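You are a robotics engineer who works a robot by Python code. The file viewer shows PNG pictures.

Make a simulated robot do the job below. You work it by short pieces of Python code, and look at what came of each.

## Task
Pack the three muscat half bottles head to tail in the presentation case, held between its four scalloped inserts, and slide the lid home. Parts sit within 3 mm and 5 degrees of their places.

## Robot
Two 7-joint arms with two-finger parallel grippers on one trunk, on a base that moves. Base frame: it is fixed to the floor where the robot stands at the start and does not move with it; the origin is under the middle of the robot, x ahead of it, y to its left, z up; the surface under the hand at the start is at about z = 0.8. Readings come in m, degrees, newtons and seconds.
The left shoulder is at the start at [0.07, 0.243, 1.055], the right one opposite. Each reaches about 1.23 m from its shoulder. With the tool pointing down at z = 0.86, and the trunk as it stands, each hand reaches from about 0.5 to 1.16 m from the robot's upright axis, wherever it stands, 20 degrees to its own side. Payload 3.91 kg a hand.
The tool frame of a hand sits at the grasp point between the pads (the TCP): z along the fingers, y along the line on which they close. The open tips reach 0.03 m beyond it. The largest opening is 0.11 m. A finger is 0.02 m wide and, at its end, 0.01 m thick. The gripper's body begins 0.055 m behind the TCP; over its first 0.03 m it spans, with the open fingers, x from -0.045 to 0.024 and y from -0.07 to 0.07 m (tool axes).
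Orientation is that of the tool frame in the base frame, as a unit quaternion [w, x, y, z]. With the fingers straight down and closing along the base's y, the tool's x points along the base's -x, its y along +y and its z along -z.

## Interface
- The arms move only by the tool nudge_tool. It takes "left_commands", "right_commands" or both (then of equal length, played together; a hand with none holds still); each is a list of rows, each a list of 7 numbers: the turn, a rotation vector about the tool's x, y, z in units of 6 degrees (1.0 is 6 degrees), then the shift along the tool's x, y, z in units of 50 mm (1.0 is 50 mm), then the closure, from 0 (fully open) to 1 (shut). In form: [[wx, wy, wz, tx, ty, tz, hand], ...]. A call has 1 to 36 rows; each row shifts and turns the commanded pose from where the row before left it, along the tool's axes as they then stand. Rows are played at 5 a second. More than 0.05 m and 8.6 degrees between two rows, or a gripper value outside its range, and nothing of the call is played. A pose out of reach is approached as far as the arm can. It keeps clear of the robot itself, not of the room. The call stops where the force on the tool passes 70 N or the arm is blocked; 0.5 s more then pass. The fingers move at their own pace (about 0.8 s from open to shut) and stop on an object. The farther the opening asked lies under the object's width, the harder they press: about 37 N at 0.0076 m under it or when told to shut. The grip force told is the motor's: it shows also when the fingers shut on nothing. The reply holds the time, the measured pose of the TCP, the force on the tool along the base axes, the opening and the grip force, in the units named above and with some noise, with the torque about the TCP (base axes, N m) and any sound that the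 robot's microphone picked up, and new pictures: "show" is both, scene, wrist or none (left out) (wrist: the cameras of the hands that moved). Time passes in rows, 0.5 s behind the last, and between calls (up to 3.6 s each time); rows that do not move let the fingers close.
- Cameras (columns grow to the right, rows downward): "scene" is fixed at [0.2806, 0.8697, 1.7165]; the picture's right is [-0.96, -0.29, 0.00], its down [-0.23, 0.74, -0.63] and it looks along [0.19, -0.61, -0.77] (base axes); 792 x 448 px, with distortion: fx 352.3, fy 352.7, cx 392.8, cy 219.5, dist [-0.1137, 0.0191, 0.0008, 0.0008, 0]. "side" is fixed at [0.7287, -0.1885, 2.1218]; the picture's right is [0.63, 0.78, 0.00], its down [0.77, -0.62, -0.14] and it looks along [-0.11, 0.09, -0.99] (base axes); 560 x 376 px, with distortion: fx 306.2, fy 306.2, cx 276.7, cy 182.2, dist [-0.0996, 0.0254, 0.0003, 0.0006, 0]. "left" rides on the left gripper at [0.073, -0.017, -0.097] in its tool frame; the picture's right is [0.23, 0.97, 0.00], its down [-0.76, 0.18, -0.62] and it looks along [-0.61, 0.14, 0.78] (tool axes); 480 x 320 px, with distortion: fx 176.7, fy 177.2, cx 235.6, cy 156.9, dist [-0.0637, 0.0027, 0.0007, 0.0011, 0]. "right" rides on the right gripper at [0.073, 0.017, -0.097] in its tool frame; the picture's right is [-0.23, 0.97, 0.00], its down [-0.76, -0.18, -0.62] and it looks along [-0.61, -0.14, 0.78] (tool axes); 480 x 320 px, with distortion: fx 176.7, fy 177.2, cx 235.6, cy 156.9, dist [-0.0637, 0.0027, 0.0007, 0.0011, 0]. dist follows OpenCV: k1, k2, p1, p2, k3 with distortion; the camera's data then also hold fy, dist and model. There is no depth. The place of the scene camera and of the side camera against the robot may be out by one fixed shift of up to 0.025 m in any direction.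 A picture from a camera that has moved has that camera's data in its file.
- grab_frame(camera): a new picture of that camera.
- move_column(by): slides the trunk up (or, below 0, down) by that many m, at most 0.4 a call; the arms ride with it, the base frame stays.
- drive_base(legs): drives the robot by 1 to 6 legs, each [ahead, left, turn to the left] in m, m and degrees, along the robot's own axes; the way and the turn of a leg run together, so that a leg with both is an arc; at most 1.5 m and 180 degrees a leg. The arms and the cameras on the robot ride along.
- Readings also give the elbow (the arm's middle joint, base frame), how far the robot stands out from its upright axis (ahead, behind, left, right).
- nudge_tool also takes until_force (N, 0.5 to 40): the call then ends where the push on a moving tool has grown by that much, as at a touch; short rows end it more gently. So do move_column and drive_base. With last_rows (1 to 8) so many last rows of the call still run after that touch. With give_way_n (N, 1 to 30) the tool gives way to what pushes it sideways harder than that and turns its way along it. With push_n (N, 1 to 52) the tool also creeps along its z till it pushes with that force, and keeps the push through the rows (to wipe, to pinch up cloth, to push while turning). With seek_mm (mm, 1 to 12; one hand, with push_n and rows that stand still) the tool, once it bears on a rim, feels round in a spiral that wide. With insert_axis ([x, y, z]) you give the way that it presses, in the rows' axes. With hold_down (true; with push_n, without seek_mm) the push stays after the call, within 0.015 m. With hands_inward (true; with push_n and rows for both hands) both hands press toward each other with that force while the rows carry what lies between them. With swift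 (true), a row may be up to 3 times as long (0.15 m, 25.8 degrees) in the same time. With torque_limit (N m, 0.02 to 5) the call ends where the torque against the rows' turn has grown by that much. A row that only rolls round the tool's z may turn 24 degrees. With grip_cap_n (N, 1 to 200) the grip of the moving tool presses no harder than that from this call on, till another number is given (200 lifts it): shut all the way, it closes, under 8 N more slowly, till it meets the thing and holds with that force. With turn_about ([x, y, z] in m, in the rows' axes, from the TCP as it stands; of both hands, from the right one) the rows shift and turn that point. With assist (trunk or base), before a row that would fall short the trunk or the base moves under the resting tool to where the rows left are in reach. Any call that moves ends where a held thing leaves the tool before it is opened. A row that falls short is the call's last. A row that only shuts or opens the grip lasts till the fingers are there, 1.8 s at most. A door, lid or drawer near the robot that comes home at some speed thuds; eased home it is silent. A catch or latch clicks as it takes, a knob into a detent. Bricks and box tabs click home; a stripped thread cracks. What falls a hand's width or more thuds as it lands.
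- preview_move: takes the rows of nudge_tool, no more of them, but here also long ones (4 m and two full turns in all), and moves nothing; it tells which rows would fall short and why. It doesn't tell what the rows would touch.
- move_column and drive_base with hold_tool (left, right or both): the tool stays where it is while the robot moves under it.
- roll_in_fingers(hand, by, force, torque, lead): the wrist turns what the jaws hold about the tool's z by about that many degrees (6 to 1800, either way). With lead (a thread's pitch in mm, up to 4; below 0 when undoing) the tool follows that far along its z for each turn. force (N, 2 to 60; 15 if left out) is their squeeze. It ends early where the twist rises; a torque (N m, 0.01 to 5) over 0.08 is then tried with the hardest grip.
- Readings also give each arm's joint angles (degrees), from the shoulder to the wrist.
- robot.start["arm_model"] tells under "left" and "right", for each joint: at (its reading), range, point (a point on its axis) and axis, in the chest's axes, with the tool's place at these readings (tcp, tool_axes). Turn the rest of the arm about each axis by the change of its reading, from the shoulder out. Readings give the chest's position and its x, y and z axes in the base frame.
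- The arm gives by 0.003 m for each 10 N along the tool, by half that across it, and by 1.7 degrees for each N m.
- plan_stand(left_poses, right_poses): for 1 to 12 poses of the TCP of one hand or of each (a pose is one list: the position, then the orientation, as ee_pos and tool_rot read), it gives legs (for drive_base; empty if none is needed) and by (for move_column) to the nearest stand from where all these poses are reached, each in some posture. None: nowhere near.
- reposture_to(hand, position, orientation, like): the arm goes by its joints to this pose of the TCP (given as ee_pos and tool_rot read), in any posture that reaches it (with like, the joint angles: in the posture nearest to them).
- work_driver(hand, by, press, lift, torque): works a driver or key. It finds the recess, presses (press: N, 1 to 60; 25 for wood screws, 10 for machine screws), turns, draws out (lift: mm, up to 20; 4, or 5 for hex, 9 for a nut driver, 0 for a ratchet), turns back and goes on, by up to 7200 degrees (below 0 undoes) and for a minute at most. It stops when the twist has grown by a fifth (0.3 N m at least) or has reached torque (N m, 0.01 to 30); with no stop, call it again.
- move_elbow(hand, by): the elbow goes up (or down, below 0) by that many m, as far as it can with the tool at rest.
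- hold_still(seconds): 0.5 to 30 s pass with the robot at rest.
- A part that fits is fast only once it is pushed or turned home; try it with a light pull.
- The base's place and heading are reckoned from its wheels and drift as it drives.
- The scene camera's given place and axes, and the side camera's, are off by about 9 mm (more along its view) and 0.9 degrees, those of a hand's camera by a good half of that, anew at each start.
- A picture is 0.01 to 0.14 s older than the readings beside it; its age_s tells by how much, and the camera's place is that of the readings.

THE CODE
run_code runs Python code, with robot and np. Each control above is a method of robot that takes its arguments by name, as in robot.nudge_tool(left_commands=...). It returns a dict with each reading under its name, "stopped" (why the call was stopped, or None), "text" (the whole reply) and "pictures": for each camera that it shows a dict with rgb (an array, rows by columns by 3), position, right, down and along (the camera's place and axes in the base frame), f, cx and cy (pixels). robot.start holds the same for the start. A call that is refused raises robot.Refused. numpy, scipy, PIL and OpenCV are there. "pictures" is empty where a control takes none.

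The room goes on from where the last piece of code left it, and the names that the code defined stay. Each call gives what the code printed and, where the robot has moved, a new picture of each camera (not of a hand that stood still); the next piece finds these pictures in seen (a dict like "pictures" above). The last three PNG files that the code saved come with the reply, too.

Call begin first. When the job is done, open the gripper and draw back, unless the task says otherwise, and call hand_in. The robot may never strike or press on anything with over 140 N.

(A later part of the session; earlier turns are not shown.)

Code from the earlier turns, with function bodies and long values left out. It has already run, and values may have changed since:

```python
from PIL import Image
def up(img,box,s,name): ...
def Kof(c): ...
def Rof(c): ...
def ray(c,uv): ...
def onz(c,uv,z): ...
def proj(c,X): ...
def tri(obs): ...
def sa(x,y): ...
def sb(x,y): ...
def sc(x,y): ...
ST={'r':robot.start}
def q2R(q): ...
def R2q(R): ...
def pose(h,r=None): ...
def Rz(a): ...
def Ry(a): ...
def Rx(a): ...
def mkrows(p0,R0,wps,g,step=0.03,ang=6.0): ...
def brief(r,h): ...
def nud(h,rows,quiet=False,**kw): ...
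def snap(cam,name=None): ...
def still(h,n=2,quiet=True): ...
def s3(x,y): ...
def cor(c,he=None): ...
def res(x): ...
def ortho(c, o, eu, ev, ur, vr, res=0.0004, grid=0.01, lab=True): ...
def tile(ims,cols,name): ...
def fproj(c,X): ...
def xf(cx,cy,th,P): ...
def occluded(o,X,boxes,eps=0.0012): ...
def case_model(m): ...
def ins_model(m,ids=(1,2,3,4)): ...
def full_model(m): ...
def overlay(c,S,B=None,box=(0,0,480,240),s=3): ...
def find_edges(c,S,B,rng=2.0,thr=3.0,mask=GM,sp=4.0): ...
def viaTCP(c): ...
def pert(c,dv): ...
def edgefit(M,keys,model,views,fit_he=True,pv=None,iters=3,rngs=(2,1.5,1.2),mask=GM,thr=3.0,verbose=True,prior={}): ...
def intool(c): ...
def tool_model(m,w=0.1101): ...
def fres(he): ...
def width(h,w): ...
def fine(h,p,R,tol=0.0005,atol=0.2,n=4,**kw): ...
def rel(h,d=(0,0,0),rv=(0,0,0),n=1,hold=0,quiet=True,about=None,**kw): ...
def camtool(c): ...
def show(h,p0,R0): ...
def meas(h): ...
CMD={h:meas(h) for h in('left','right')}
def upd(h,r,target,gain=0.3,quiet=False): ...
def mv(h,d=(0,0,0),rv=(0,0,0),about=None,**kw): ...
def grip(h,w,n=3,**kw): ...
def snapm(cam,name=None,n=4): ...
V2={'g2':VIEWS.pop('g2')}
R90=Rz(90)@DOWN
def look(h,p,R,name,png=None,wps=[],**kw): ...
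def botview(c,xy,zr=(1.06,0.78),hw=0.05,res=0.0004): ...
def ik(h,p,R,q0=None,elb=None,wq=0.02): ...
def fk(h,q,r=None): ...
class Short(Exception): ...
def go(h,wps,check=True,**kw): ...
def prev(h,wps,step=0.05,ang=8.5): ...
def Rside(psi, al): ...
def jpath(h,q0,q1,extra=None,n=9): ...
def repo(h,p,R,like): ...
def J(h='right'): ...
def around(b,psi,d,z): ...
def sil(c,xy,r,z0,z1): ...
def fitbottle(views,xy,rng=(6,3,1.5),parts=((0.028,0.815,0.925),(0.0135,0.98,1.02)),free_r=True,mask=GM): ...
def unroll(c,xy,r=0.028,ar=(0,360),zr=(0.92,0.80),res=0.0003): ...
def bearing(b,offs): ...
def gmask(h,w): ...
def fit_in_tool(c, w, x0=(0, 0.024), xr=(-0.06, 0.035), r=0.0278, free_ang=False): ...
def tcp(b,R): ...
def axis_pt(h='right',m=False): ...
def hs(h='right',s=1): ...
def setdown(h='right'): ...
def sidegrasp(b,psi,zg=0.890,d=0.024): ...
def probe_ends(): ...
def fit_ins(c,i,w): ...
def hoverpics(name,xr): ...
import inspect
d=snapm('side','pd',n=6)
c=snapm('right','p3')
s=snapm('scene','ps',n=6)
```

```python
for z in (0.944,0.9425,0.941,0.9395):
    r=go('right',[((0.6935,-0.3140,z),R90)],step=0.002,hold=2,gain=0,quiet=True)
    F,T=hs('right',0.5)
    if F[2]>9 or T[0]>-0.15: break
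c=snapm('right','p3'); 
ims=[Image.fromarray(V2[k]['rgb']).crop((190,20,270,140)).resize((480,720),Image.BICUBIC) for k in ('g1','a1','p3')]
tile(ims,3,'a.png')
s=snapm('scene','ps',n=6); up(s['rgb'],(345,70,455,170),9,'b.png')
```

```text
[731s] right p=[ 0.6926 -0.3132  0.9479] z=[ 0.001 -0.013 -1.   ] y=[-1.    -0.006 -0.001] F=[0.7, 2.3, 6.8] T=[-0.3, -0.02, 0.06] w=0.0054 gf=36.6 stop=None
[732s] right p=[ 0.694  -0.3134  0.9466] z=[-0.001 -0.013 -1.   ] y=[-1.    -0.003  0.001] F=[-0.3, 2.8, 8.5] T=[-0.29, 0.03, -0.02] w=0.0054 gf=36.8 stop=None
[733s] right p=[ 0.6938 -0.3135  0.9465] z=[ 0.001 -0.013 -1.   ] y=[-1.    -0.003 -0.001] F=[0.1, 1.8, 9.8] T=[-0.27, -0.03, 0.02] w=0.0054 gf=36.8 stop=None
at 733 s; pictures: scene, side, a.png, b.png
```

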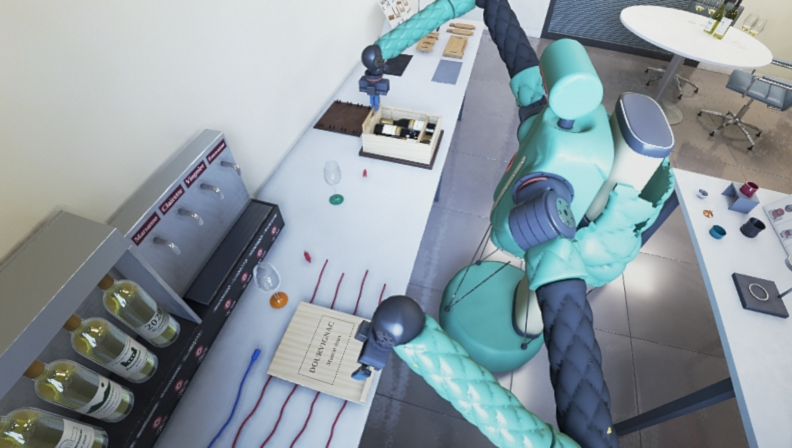

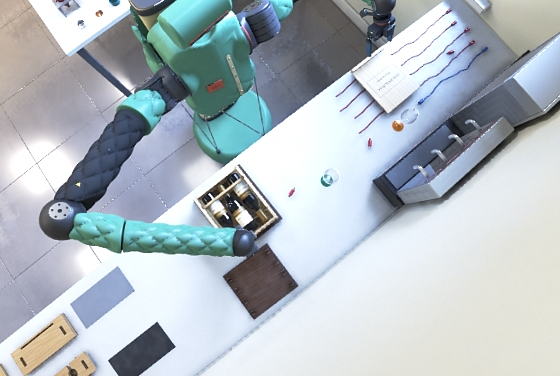

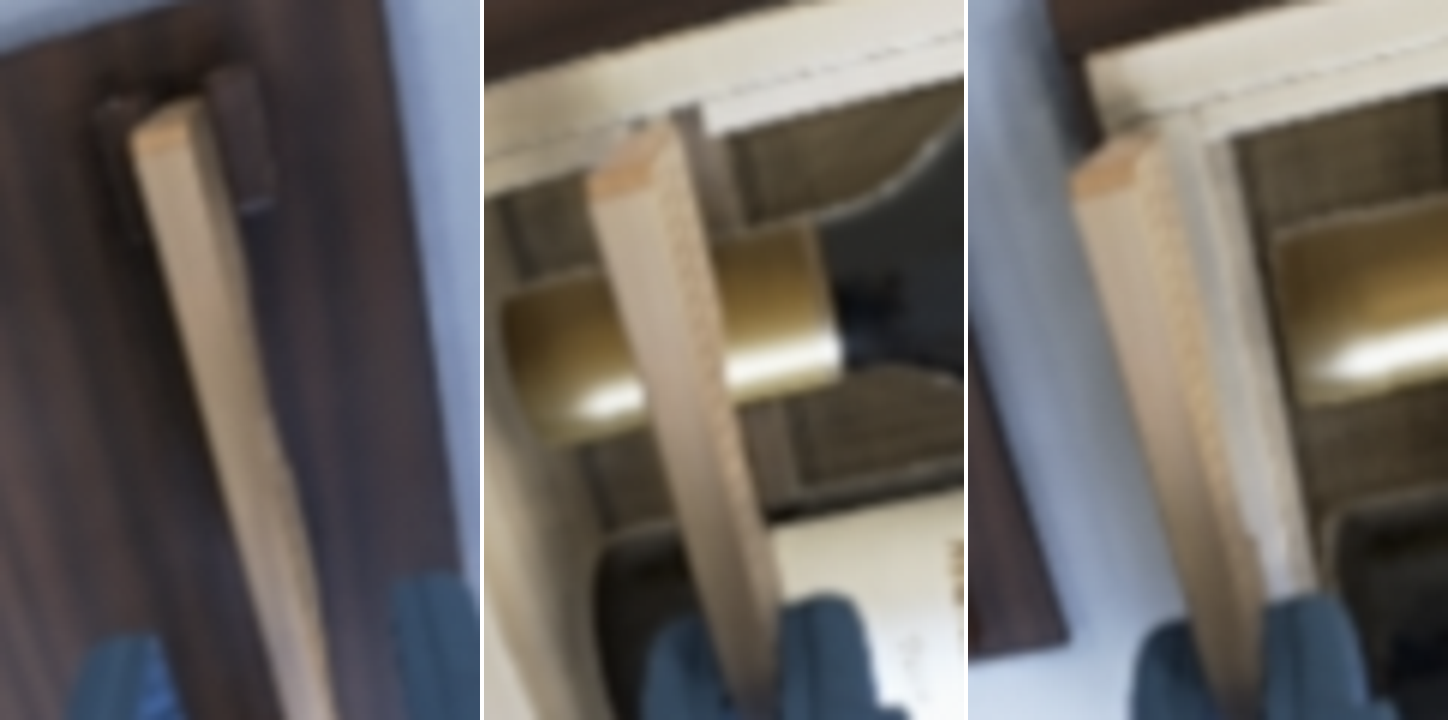

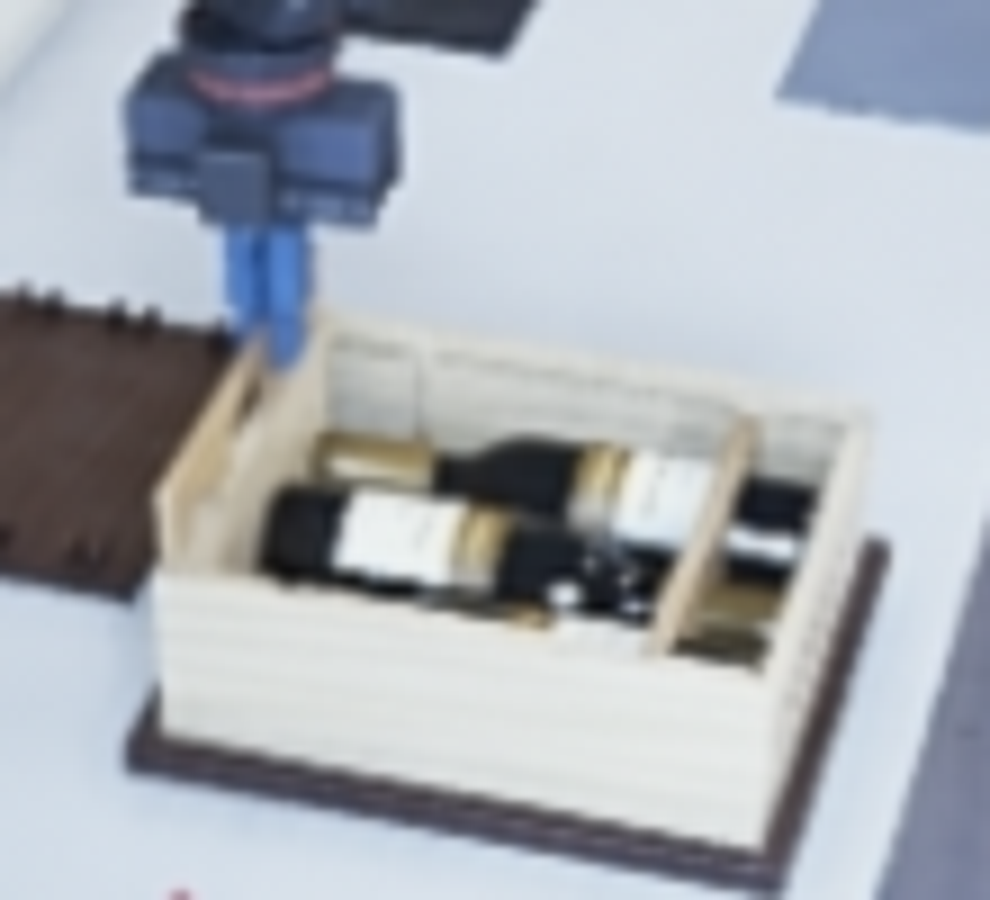

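```python
go('right',[((0.6935,-0.3140,0.958),R90)],step=0.005)
Rt=Rx(1.5)@R90
go('right',[((0.6935,-0.3140,0.960),R90),((0.6408,-0.3153,0.960),Rt)],step=0.012,hold=2)
go('right',[((0.6408,-0.3153,0.952),Rt)],step=0.003,hold=2)
hs('right',0.5)
c=snapm('right','p4')
ims=[Image.fromarray(V2[k]['rgb']).crop((190,20,250,80)).resize((720,720),Image.BICUBIC) for k in ('a1','p4')]
tile(ims,2,'a.png')
print(V2['a1']['tp'],V2['a1']['tR'])
```

```text
err [1.2 0.6 0.7] [-0.17  0.04  0.03] [735s] right p=[ 0.6938 -0.3133  0.9588] z=[-0.001 -0.004 -1.   ] y=[-1.     0.     0.001] F=[-0.3, 0.3, -0.4] T=[0.01, 0.0, 0.02] w=0.0054 gf=36.8 stop=None
err [ 0.6 -0.5  0. ] [-0.16  0.08  0.04] [736s] right p=[ 0.6411 -0.3155  0.9601] z=[-0.001  0.024 -1.   ] y=[-1.    -0.     0.001] F=[0.3, 1.0, -0.4] T=[-0.02, -0.02, 0.03] w=0.0054 gf=36.7 stop=None
err [0.2 0.  1.3] [-0.14  0.1   0.07] [737s] right p=[ 0.6412 -0.315   0.9525] z=[-0.001  0.024 -1.   ] y=[-1.    -0.     0.001] F=[-0.8, 0.4, -0.4] T=[-0.02, 0.02, -0.03] w=0.0054 gf=36.6 stop=None
[738s] right p=[ 0.6412 -0.315   0.9525] z=[-0.001  0.024 -1.   ] y=[-1.    -0.     0.001] F=[-0.4, 0.0, -0.1] T=[-0.01, -0.02, 0.0] w=0.0054 gf=37.0 stop=None
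[ 0.6413 -0.3136  0.9582] [[ 0.0008 -1.     -0.0002]
 [-1.     -0.0008 -0.0003]
 [ 0.0003  0.0002 -1.    ]]
at 738 s; pictures: scene, right, side, a.png
```

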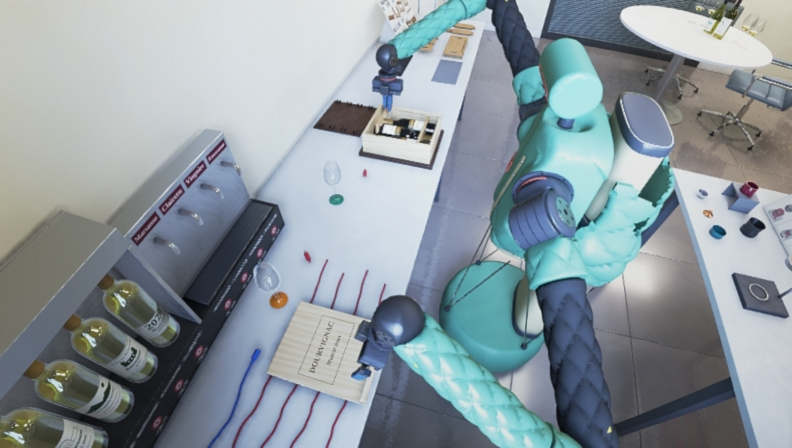

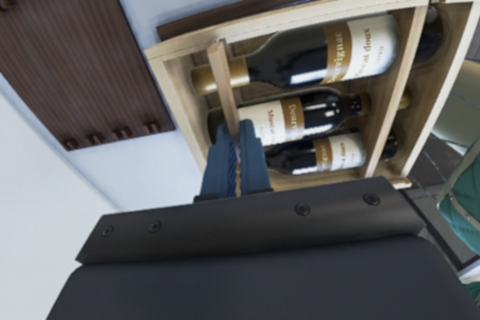

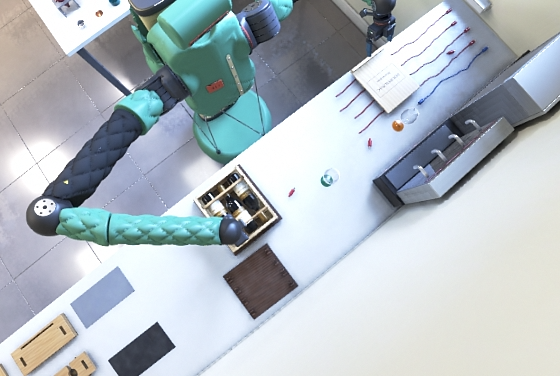

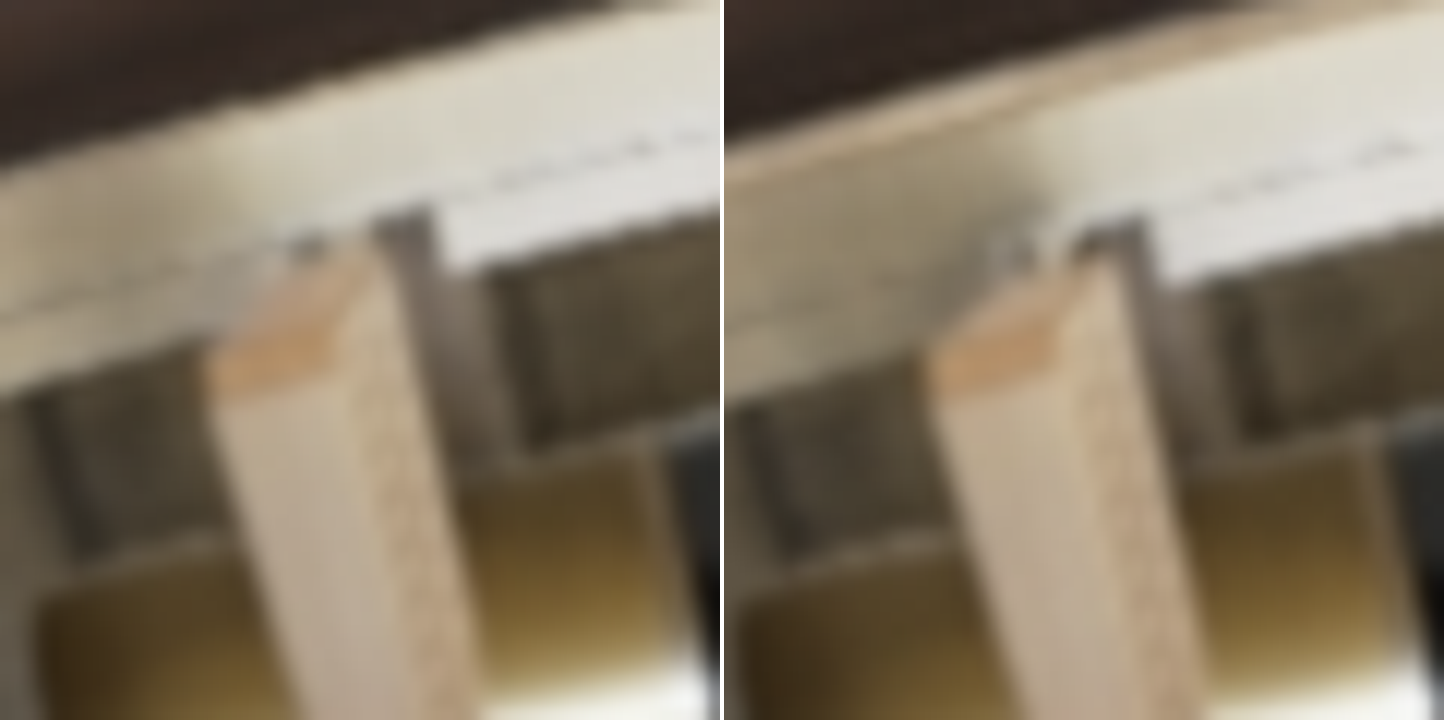

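```python
go('right',[((0.6405,-0.3155,0.9440),Rt)],step=0.002,hold=2,until_force=2.0)
hs('right',0.6)
for y in (-0.3165,-0.3175,-0.3185,-0.3195):
    go('right',[((0.6405,y,0.9440),Rt)],step=0.002,hold=2,gain=0,quiet=True)
    F,T=hs('right',0.8)
    if F[1]>2.0: break
print(CMD['right'][0])
c=snapm('right','p5')
ims=[Image.fromarray(V2[k]['rgb']).crop((190,20,250,80)).resize((720,720),Image.BICUBIC) for k in ('p4','p5')]
tile(ims,2,'a.png')
```

```text
err [ 0.3  1.  -0.5] [-0.19  0.12  0.02] [740s] right p=[ 0.6401 -0.3135  0.9441] z=[-0.001  0.024 -1.   ] y=[-1.    -0.     0.001] F=[0.0, -0.3, 0.0] T=[-0.01, 0.02, -0.03] w=0.0054 gf=36.6 stop=None
[740s] right p=[ 0.6402 -0.3135  0.9442] z=[-0.001  0.024 -1.   ] y=[-1.    -0.     0.001] F=[0.4, 0.0, 0.2] T=[-0.02, -0.02, 0.03] w=0.0054 gf=36.3 stop=None
[742s] right p=[ 0.639  -0.315   0.9447] z=[-0.001  0.024 -1.   ] y=[-1.    -0.     0.001] F=[0.6, 0.5, -0.5] T=[-0.01, 0.0, 0.0] w=0.0054 gf=37.2 stop=None
[743s] right p=[ 0.6397 -0.316   0.9448] z=[-0.001  0.024 -1.   ] y=[-1.    -0.     0.001] F=[0.6, 2.5, -0.2] T=[0.05, 0.01, -0.01] w=0.0054 gf=37.0 stop=None
[ 0.6405 -0.3175  0.944 ]
at 743 s; pictures: scene, right, side, a.png
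```

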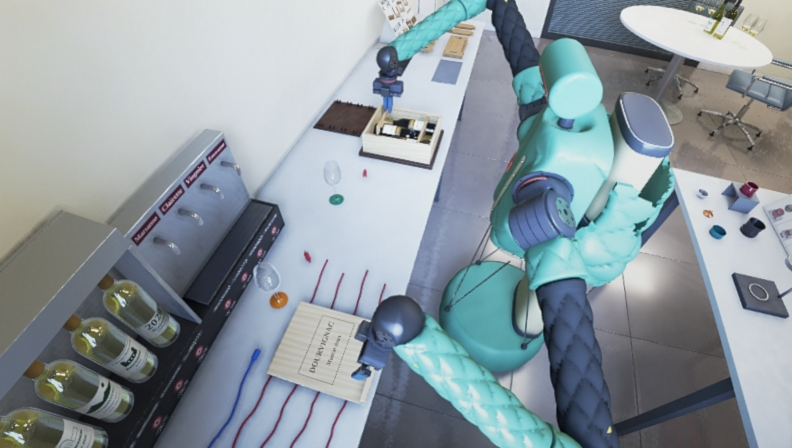

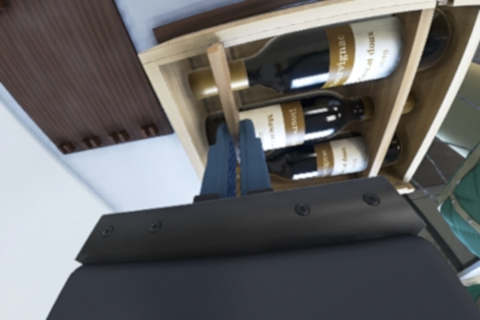

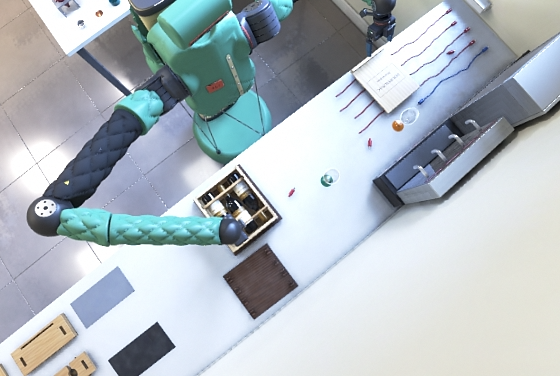

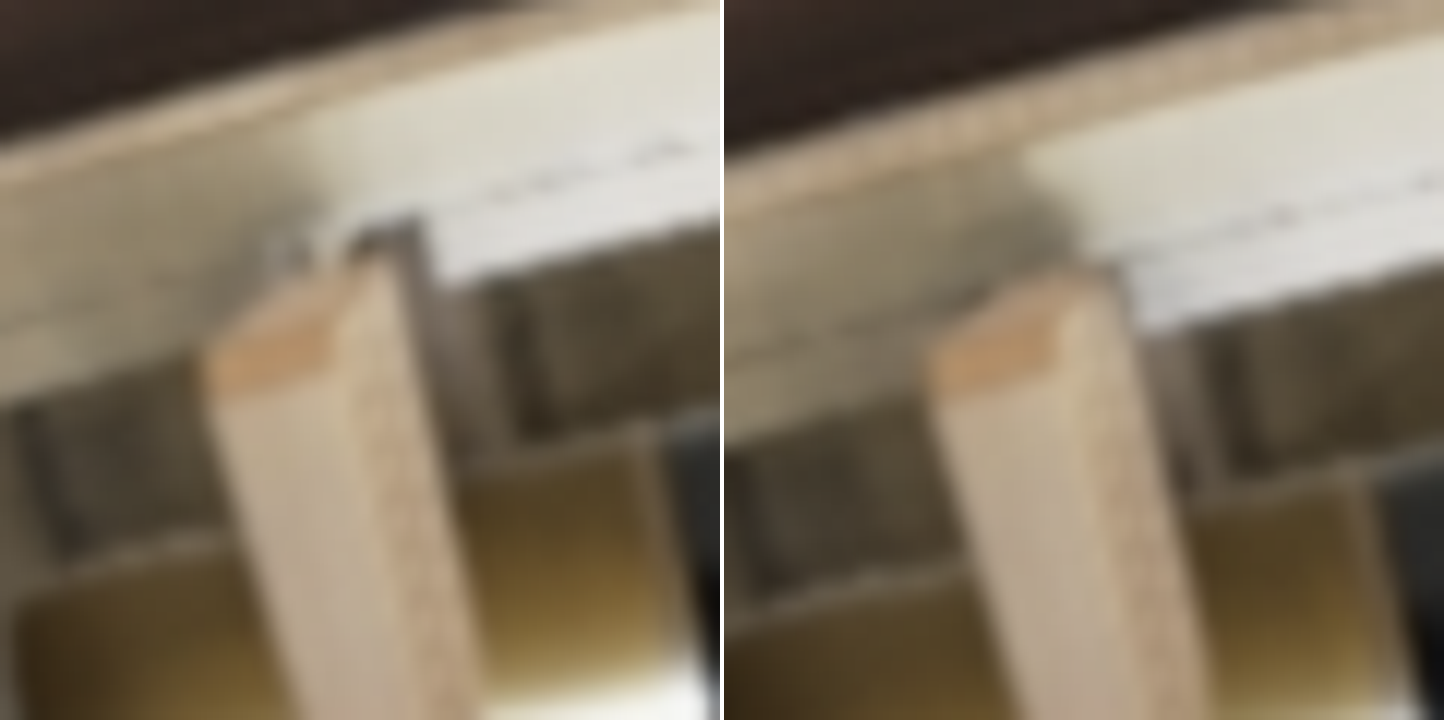

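```python
mv('right',(0.0002,0.0008,0),gain=0,hold=2,quiet=True); hs('right',0.5)
pc=CMD['right'][0]+np.array([0,-0.062,-0.047])
for k in range(4):
    mv('right',rv=(-0.55,0,0),about=pc,gain=0,hold=2,quiet=True)
    F,T=hs('right',0.6)
    if T[0]>0.15: break
print(CMD['right'][0])
```

```text
[744s] right p=[ 0.6399 -0.3161  0.9448] z=[ 0.003  0.025 -1.   ] y=[-1.     0.    -0.003] F=[0.1, 1.0, 1.0] T=[0.0, 0.02, -0.03] w=0.0054 gf=37.1 stop=None
[746s] right p=[ 0.6392 -0.3175  0.9434] z=[ 0.007  0.018 -1.   ] y=[-1.     0.    -0.007] F=[0.0, 2.0, 0.0] T=[0.11, 0.03, -0.02] w=0.0054 gf=37.1 stop=None
[747s] right p=[ 0.6398 -0.3151  0.942 ] z=[-0.003  0.008 -1.   ] y=[-1.    -0.     0.003] F=[-0.7, 0.0, 0.4] T=[-0.02, 0.0, 0.0] w=0.0054 gf=37.5 stop=None
[748s] right p=[ 0.6386 -0.3159  0.9418] z=[ 0.001  0.001 -1.   ] y=[-1.     0.    -0.001] F=[-0.4, 2.5, 0.0] T=[0.04, 0.02, -0.04] w=0.0054 gf=37.7 stop=None
[750s] right p=[ 0.6389 -0.3156  0.9415] z=[-0.001 -0.007 -1.   ] y=[-1.     0.     0.001] F=[-0.1, 2.2, -0.2] T=[0.14, 0.03, -0.02] w=0.0054 gf=37.1 stop=None
[ 0.6407 -0.3149  0.9416]
at 750 s; pictures: scene, side
```

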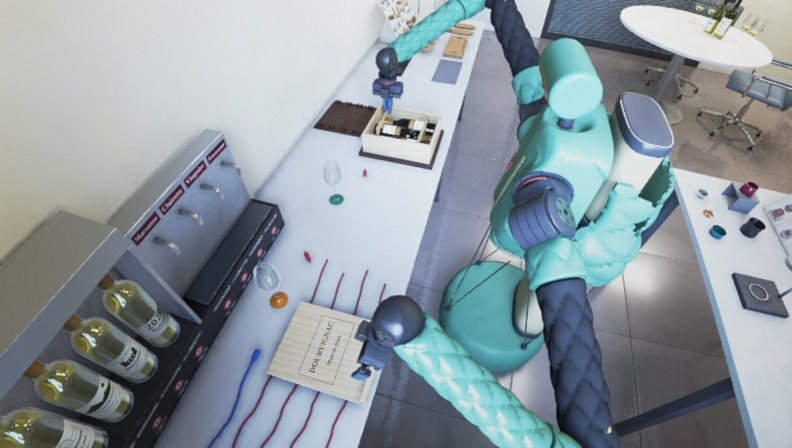

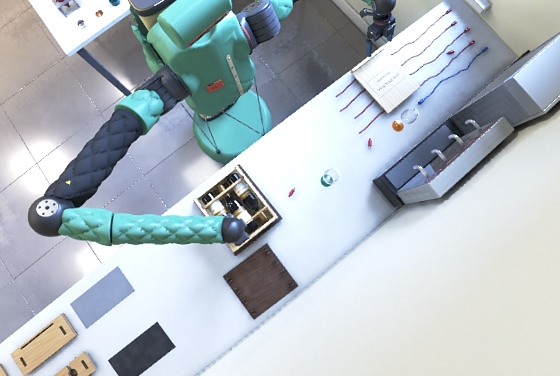

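```python
mv('right',(0.0003,0.0007,0),gain=0,hold=2,quiet=True); hs('right',0.5)
for k in range(6):
    mv('right',(0,0,-0.003),gain=0,hold=2,quiet=True)
    F,T=hs('right',0.6)
    if abs(T[0]-0.045*F[1])>0.16 or F[2]>3: break
print(CMD['right'][0])
s=snapm('scene','ps',n=6); up(s['rgb'],(345,70,455,170),9,'b.png')
```

```text
[751s] right p=[ 0.6389 -0.3156  0.9416] z=[ 0.001 -0.007 -1.   ] y=[-1.    -0.    -0.001] F=[-0.6, 1.8, -0.3] T=[0.1, 0.04, -0.03] w=0.0054 gf=37.2 stop=None
[752s] right p=[ 0.6407 -0.3148  0.9375] z=[ 0.003 -0.011 -1.   ] y=[-1.    -0.    -0.003] F=[-1.0, 0.1, 0.0] T=[0.01, 0.01, -0.01] w=0.0054 gf=36.3 stop=None
[753s] right p=[ 0.6395 -0.3132  0.936 ] z=[ 0.003 -0.011 -1.   ] y=[-1.    -0.    -0.003] F=[-0.6, -0.6, 0.3] T=[-0.02, 0.03, 0.0] w=0.0054 gf=37.0 stop=None
[755s] right p=[ 0.6395 -0.3149  0.932 ] z=[ 0.003 -0.011 -1.   ] y=[-1.     0.003 -0.003] F=[0.7, 0.1, -0.1] T=[0.02, -0.02, -0.05] w=0.0054 gf=36.8 stop=None
[756s] right p=[ 0.6409 -0.3133  0.9306] z=[ 0.003 -0.011 -1.   ] y=[-1.     0.003 -0.003] F=[0.0, 0.3, -0.3] T=[0.0, -0.01, -0.05] w=0.0054 gf=36.9 stop=None
[757s] right p=[ 0.641  -0.3153  0.9279] z=[ 0.003 -0.011 -1.   ] y=[-1.    -0.    -0.003] F=[0.4, 0.4, 0.2] T=[-0.04, 0.0, -0.02] w=0.0054 gf=36.8 stop=None
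[758s] right p=[ 0.6408 -0.3142  0.9236] z=[ 0.003 -0.011 -1.   ] y=[-1.     0.003 -0.003] F=[0.1, 0.1, -0.5] T=[-0.03, -0.04, -0.01] w=0.0054 gf=36.5 stop=None
[ 0.641  -0.3142  0.9236]
at 759 s; pictures: scene, right, side, b.png
```

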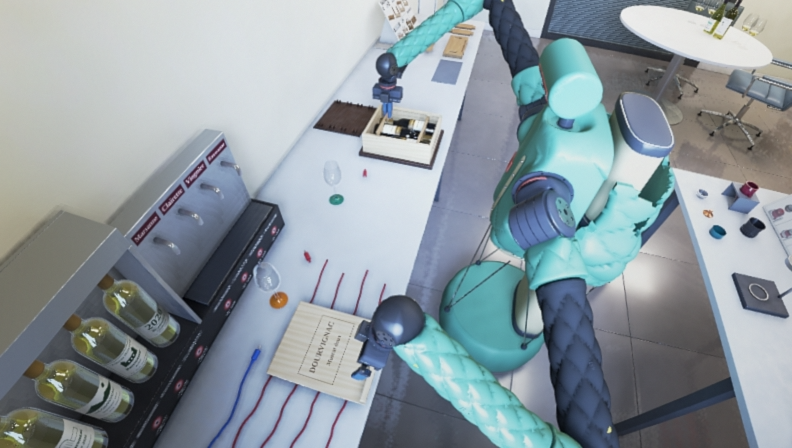

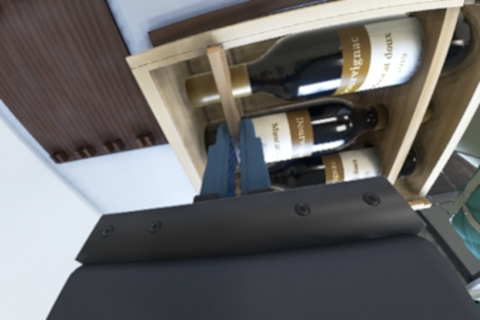

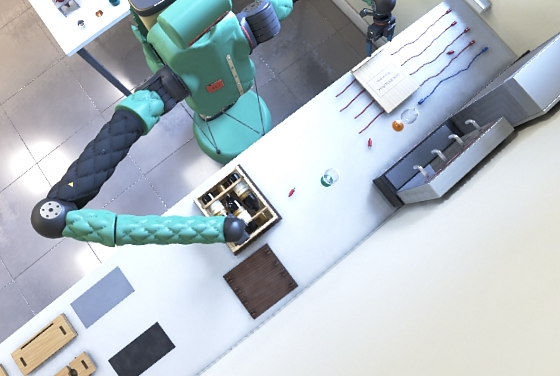

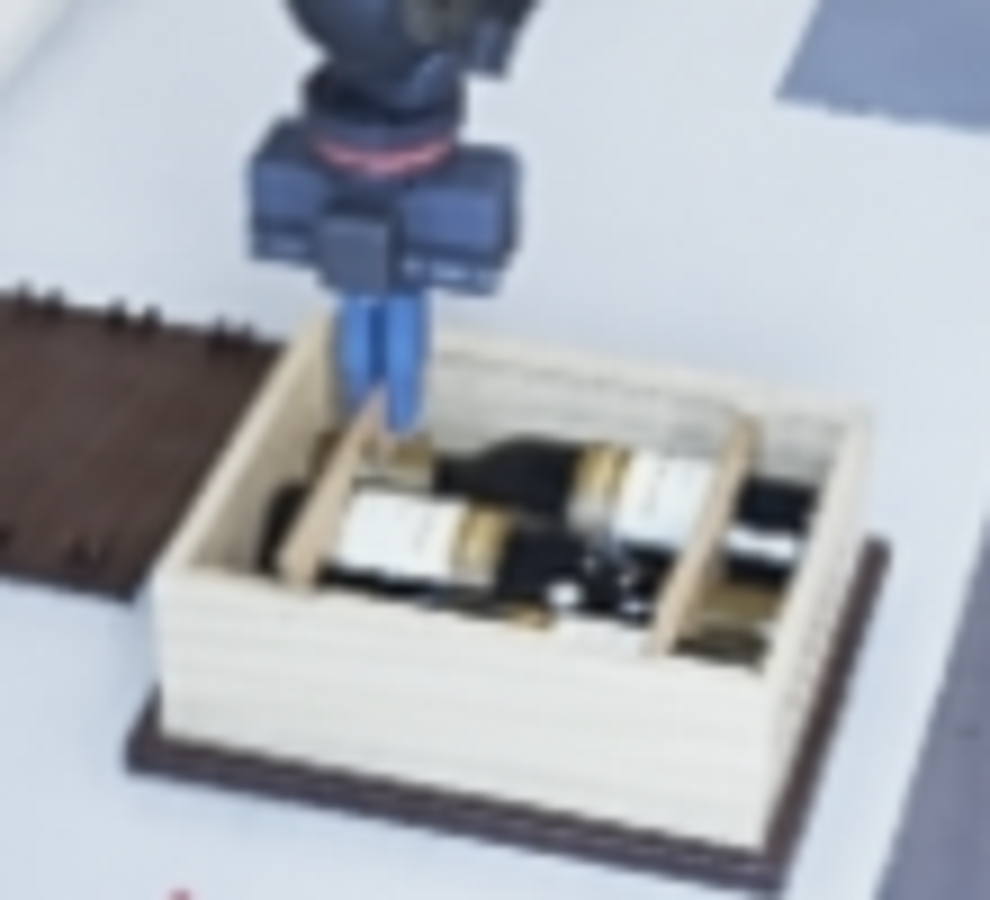

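```python
for k in range(12):
    mv('right',(0,0,-0.004 if CMD['right'][0][2]>0.904 else -0.002),gain=0,hold=2,quiet=True)
    F,T=hs('right',0.5)
    if abs(T[0]-0.045*F[1])>0.2 or F[2]>4: break
print(CMD['right'][0])
c=snapm('right','p6'); up(c['rgb'],(0,0,480,240),3,'a.png')
s=snapm('scene','ps',n=6); up(s['rgb'],(345,70,455,170),9,'b.png')
```

```text
[760s] right p=[ 0.6404 -0.3141  0.9201] z=[ 0.003 -0.011 -1.   ] y=[-1.    -0.    -0.003] F=[0.2, 0.3, -0.7] T=[-0.04, -0.01, 0.0] w=0.0054 gf=36.4 stop=None
[761s] right p=[ 0.6397 -0.316   0.917 ] z=[ 0.003 -0.011 -1.   ] y=[-1.     0.003 -0.003] F=[1.4, 1.6, 0.4] T=[0.0, -0.01, -0.06] w=0.0054 gf=36.9 stop=None
[762s] right p=[ 0.6405 -0.3151  0.913 ] z=[ 0.001 -0.01  -1.   ] y=[-1.     0.003 -0.001] F=[0.1, 1.8, 0.2] T=[0.0, -0.01, -0.03] w=0.0054 gf=36.9 stop=None
[763s] right p=[ 0.6402 -0.3151  0.9082] z=[ 0.003 -0.011 -1.   ] y=[-1.     0.003 -0.003] F=[2.3, 0.7, 0.4] T=[-0.01, -0.02, -0.06] w=0.0054 gf=36.8 stop=None
[764s] right p=[ 0.64   -0.3145  0.904 ] z=[ 0.003 -0.011 -1.   ] y=[-1.     0.003 -0.003] F=[-0.1, 0.6, 0.1] T=[0.01, 0.0, -0.01] w=0.0054 gf=36.8 stop=None
[766s] right p=[ 0.6403 -0.3153  0.9019] z=[ 0.003 -0.011 -1.   ] y=[-1.    -0.    -0.003] F=[-0.5, 0.3, -1.6] T=[0.02, -0.02, 0.02] w=0.0054 gf=36.6 stop=None
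[767s] right p=[ 0.6391 -0.3159  0.9   ] z=[ 0.003 -0.011 -1.   ] y=[-1.     0.003 -0.003] F=[1.9, 0.1, 0.0] T=[0.01, -0.03, -0.04] w=0.0054 gf=37.3 stop=None
[768s] right p=[ 0.6395 -0.3156  0.8982] z=[ 0.003 -0.011 -1.   ] y=[-1.     0.003 -0.003] F=[-0.3, 2.2, -0.1] T=[-0.01, 0.0, -0.06] w=0.0054 gf=36.9 stop=None
[769s] right p=[ 0.6408 -0.3158  0.8957] z=[ 0.001 -0.01  -1.   ] y=[-1.     0.003 -0.001] F=[-0.1, 3.2, -0.6] T=[0.07, 0.0, -0.02] w=0.0054 gf=37.1 stop=None
[770s] right p=[ 0.6409 -0.3157  0.8955] z=[-0.    -0.014 -1.   ] y=[-1.     0.003 -0.   ] F=[-0.9, 1.8, 5.1] T=[-0.06, 0.05, 0.0] w=0.0054 gf=37.3 stop=None
[ 0.641  -0.3142  0.8936]
at 771 s; pictures: scene, right, side, a.png, b.png
```

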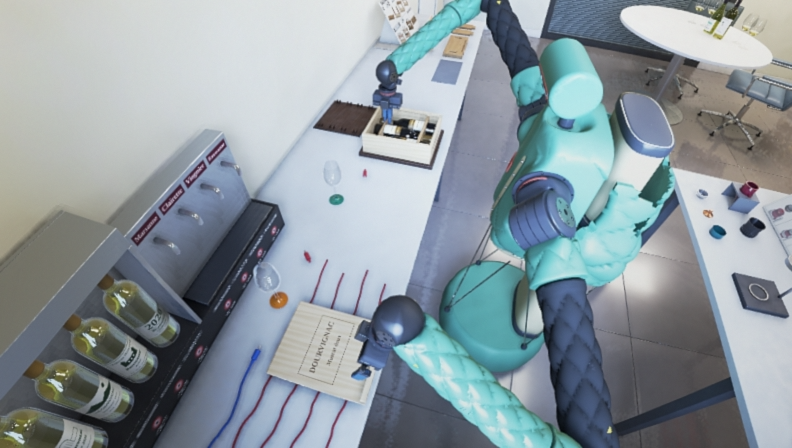

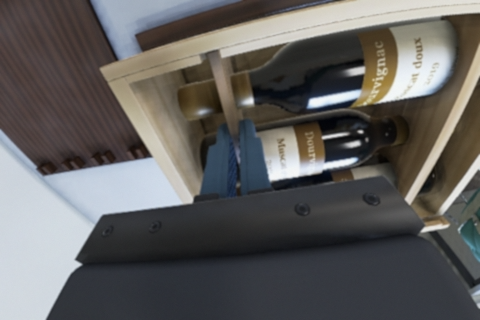

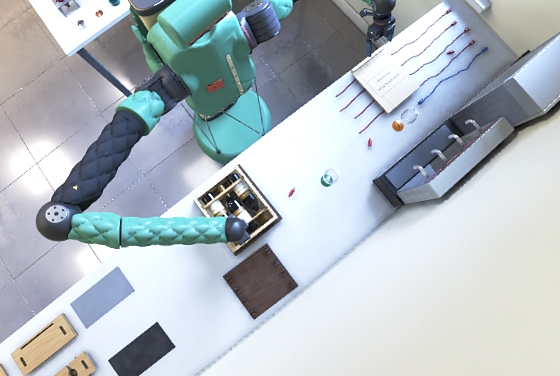

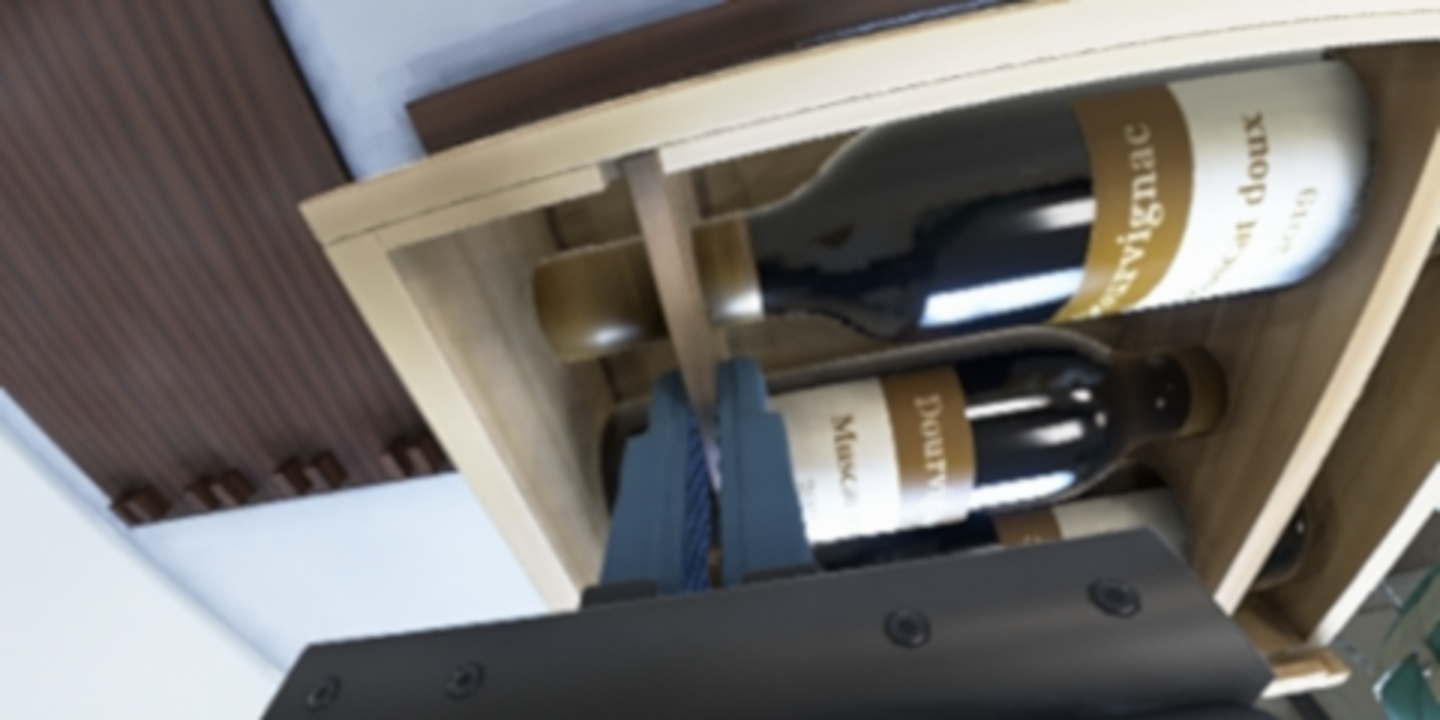

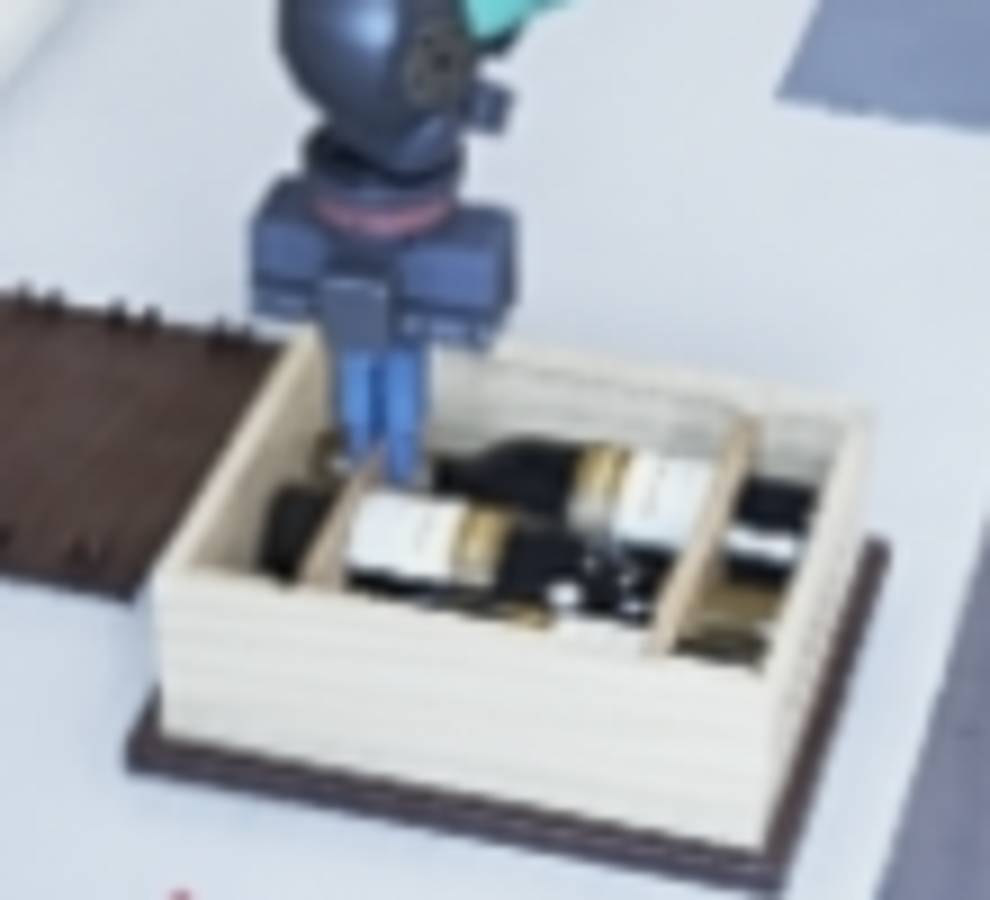

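```python
mv('right',(0,0.0004,0.001),gain=0,hold=1,quiet=True)
grip('right',0.018,4); hs('right',0.5)
go('right',[((0.641,-0.3142,0.93),None)],step=0.006,until_force=4)
go('right',[((0.62,-0.29,1.00),R90)],step=0.02)
c=look('right',(0.565,-0.235,1.02),Rx(-12)@R90,'q1','a.png')
```

```text
err [-0.4 -0.7  0.6] [-0.07 -0.12 -0.15] [772s] right p=[ 0.6398 -0.3142  0.8961] z=[ 0.003 -0.014 -1.   ] y=[-1.     0.003 -0.003] F=[0.3, -0.2, 0.0] T=[-0.03, -0.03, 0.01] w=0.0183 gf=0.1 stop=None
[773s] right p=[ 0.6398 -0.3142  0.8961] z=[ 0.003 -0.014 -1.   ] y=[-1.     0.003 -0.003] F=[-0.1, 0.0, 0.4] T=[0.05, -0.01, 0.02] w=0.0183 gf=0.1 stop=None
err [-0.3 -1.5  0.5] [-0.05 -0.12 -0.17] [775s] right p=[ 0.6401 -0.3152  0.9313] z=[ 0.003 -0.014 -1.   ] y=[-1.     0.003 -0.003] F=[-1.1, 0.2, 0.6] T=[-0.02, -0.01, 0.04] w=0.0183 gf=0.0 stop=None
err [-0.1 -1.3  0.5] [ 0.19  0.15 -0.11] [776s] right p=[ 0.6189 -0.2918  1.0015] z=[-0.003  0.003 -1.   ] y=[-1.     0.001  0.003] F=[0.2, -0.1, -0.5] T=[0.04, -0.03, -0.01] w=0.0183 gf=0.0 stop=None
err [-1.4 -0.3 -0.8] [ 0.17 -0.18 -0.11] [778s] right p=[ 0.5636 -0.2353  1.0189] z=[ 0.003 -0.205 -0.979] y=[-1.     0.001 -0.003] F=[1.1, -0.1, 0.0] T=[0.01, 0.02, 0.01] w=0.0183 gf=0.0 stop=None
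at 778 s; pictures: scene, right, side, a.png
```

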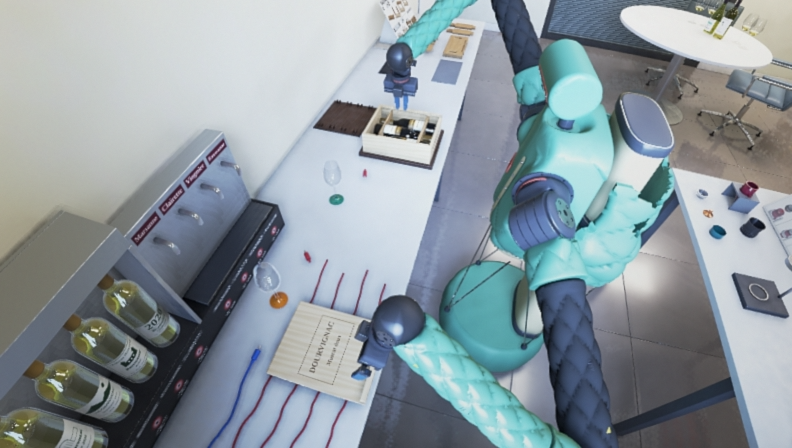

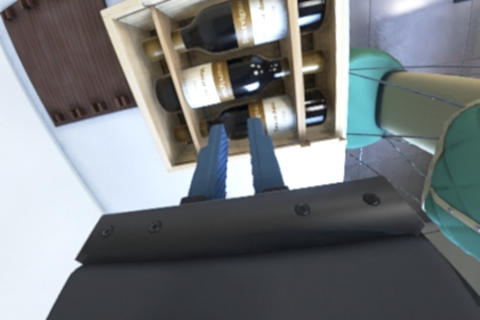

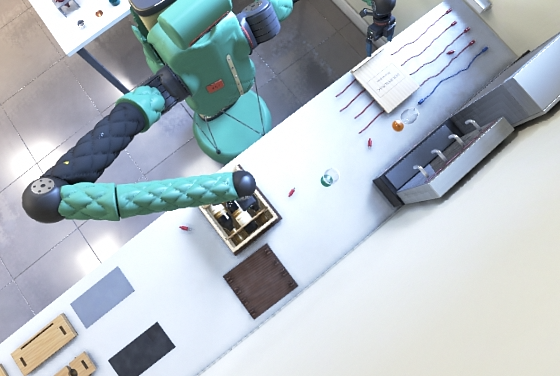

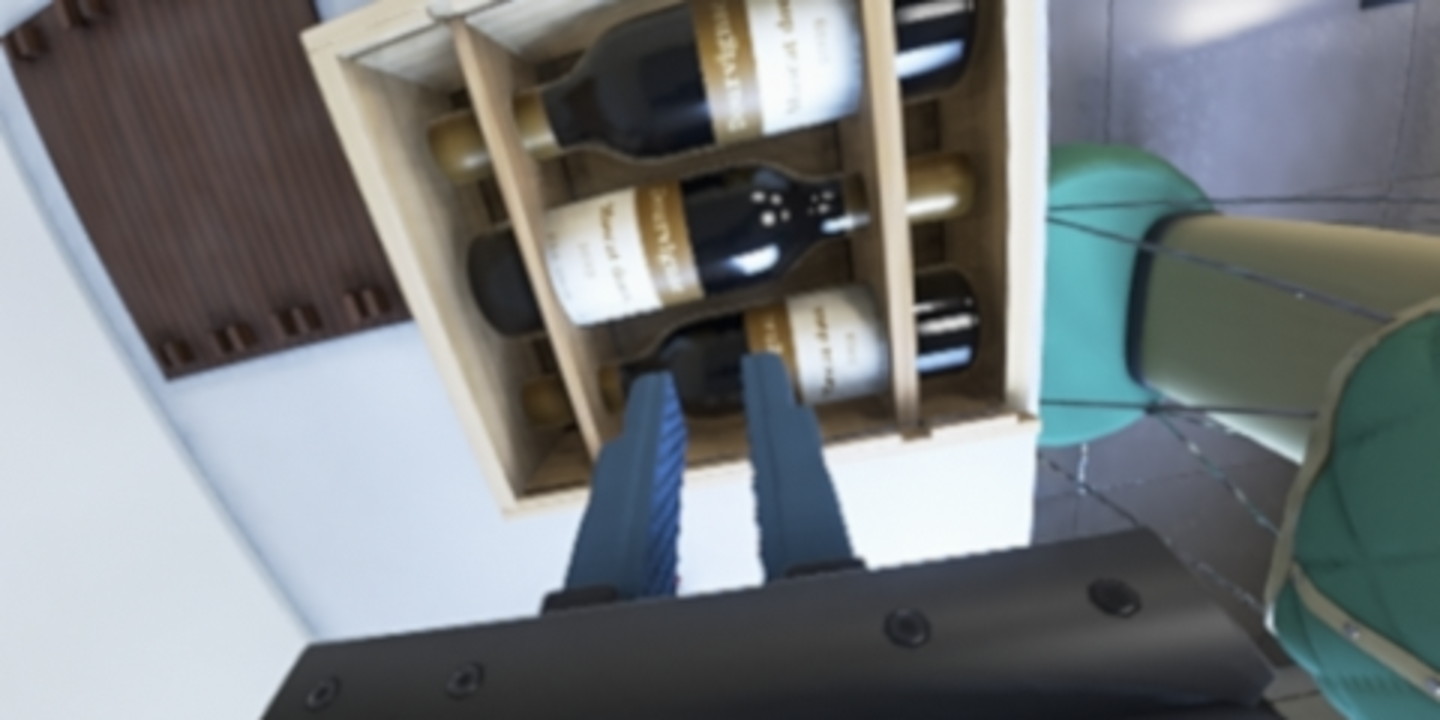

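```python
print(ST['r']['text'])
s=snapm('scene','ps',n=6); d=snapm('side','pd',n=6)
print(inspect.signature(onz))
for uv in [(672,168),(700,290),(740,447),(790,190)]:
    print('scene',uv,[np.round(onz(s,uv,z),3) for z in (0.75,0.8)])
for uv in [(68,55),(25,0),(130,15),(445,2),(520,55),(560,100)]:
    print('side',uv,[np.round(onz(d,uv,z),3) for z in (0.75,0.8)])
up(d['rgb'],(0,0,560,376),3,'a.png')
up(s['rgb'],(230,240,430,448),5,'b.png')
```

```text
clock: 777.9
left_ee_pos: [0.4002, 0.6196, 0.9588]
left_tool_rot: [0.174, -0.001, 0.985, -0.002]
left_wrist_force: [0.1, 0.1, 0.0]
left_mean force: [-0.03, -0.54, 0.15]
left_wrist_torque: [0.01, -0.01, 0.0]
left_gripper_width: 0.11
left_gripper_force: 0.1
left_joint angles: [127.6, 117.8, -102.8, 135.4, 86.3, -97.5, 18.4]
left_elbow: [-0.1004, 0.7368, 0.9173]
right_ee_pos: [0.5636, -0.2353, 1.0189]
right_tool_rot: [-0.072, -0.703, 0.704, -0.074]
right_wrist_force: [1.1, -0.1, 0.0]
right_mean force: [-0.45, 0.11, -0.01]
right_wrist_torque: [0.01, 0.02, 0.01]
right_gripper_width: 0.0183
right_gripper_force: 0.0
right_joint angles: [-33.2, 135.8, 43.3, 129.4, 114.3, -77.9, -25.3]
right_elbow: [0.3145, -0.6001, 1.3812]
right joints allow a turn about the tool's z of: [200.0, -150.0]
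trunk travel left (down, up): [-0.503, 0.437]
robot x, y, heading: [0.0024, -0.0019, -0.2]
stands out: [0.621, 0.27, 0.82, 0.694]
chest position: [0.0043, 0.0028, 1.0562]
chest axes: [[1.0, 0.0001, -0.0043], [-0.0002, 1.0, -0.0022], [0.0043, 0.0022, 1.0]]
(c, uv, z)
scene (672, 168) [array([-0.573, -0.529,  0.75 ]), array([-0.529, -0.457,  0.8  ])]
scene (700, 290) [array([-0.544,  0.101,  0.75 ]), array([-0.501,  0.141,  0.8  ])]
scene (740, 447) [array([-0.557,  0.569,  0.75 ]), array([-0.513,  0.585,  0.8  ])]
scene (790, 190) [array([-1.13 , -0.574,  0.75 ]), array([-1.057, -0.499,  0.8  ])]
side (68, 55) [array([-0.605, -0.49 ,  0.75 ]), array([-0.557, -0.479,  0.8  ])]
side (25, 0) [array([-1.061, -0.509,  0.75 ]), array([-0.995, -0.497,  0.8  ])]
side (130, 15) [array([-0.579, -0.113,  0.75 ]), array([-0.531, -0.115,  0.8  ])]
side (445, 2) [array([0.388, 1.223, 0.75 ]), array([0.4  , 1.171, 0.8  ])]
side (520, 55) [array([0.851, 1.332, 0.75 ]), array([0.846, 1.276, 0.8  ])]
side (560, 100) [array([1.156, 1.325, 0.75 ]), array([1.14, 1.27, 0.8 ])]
at 778 s; pictures: a.png, b.png
```

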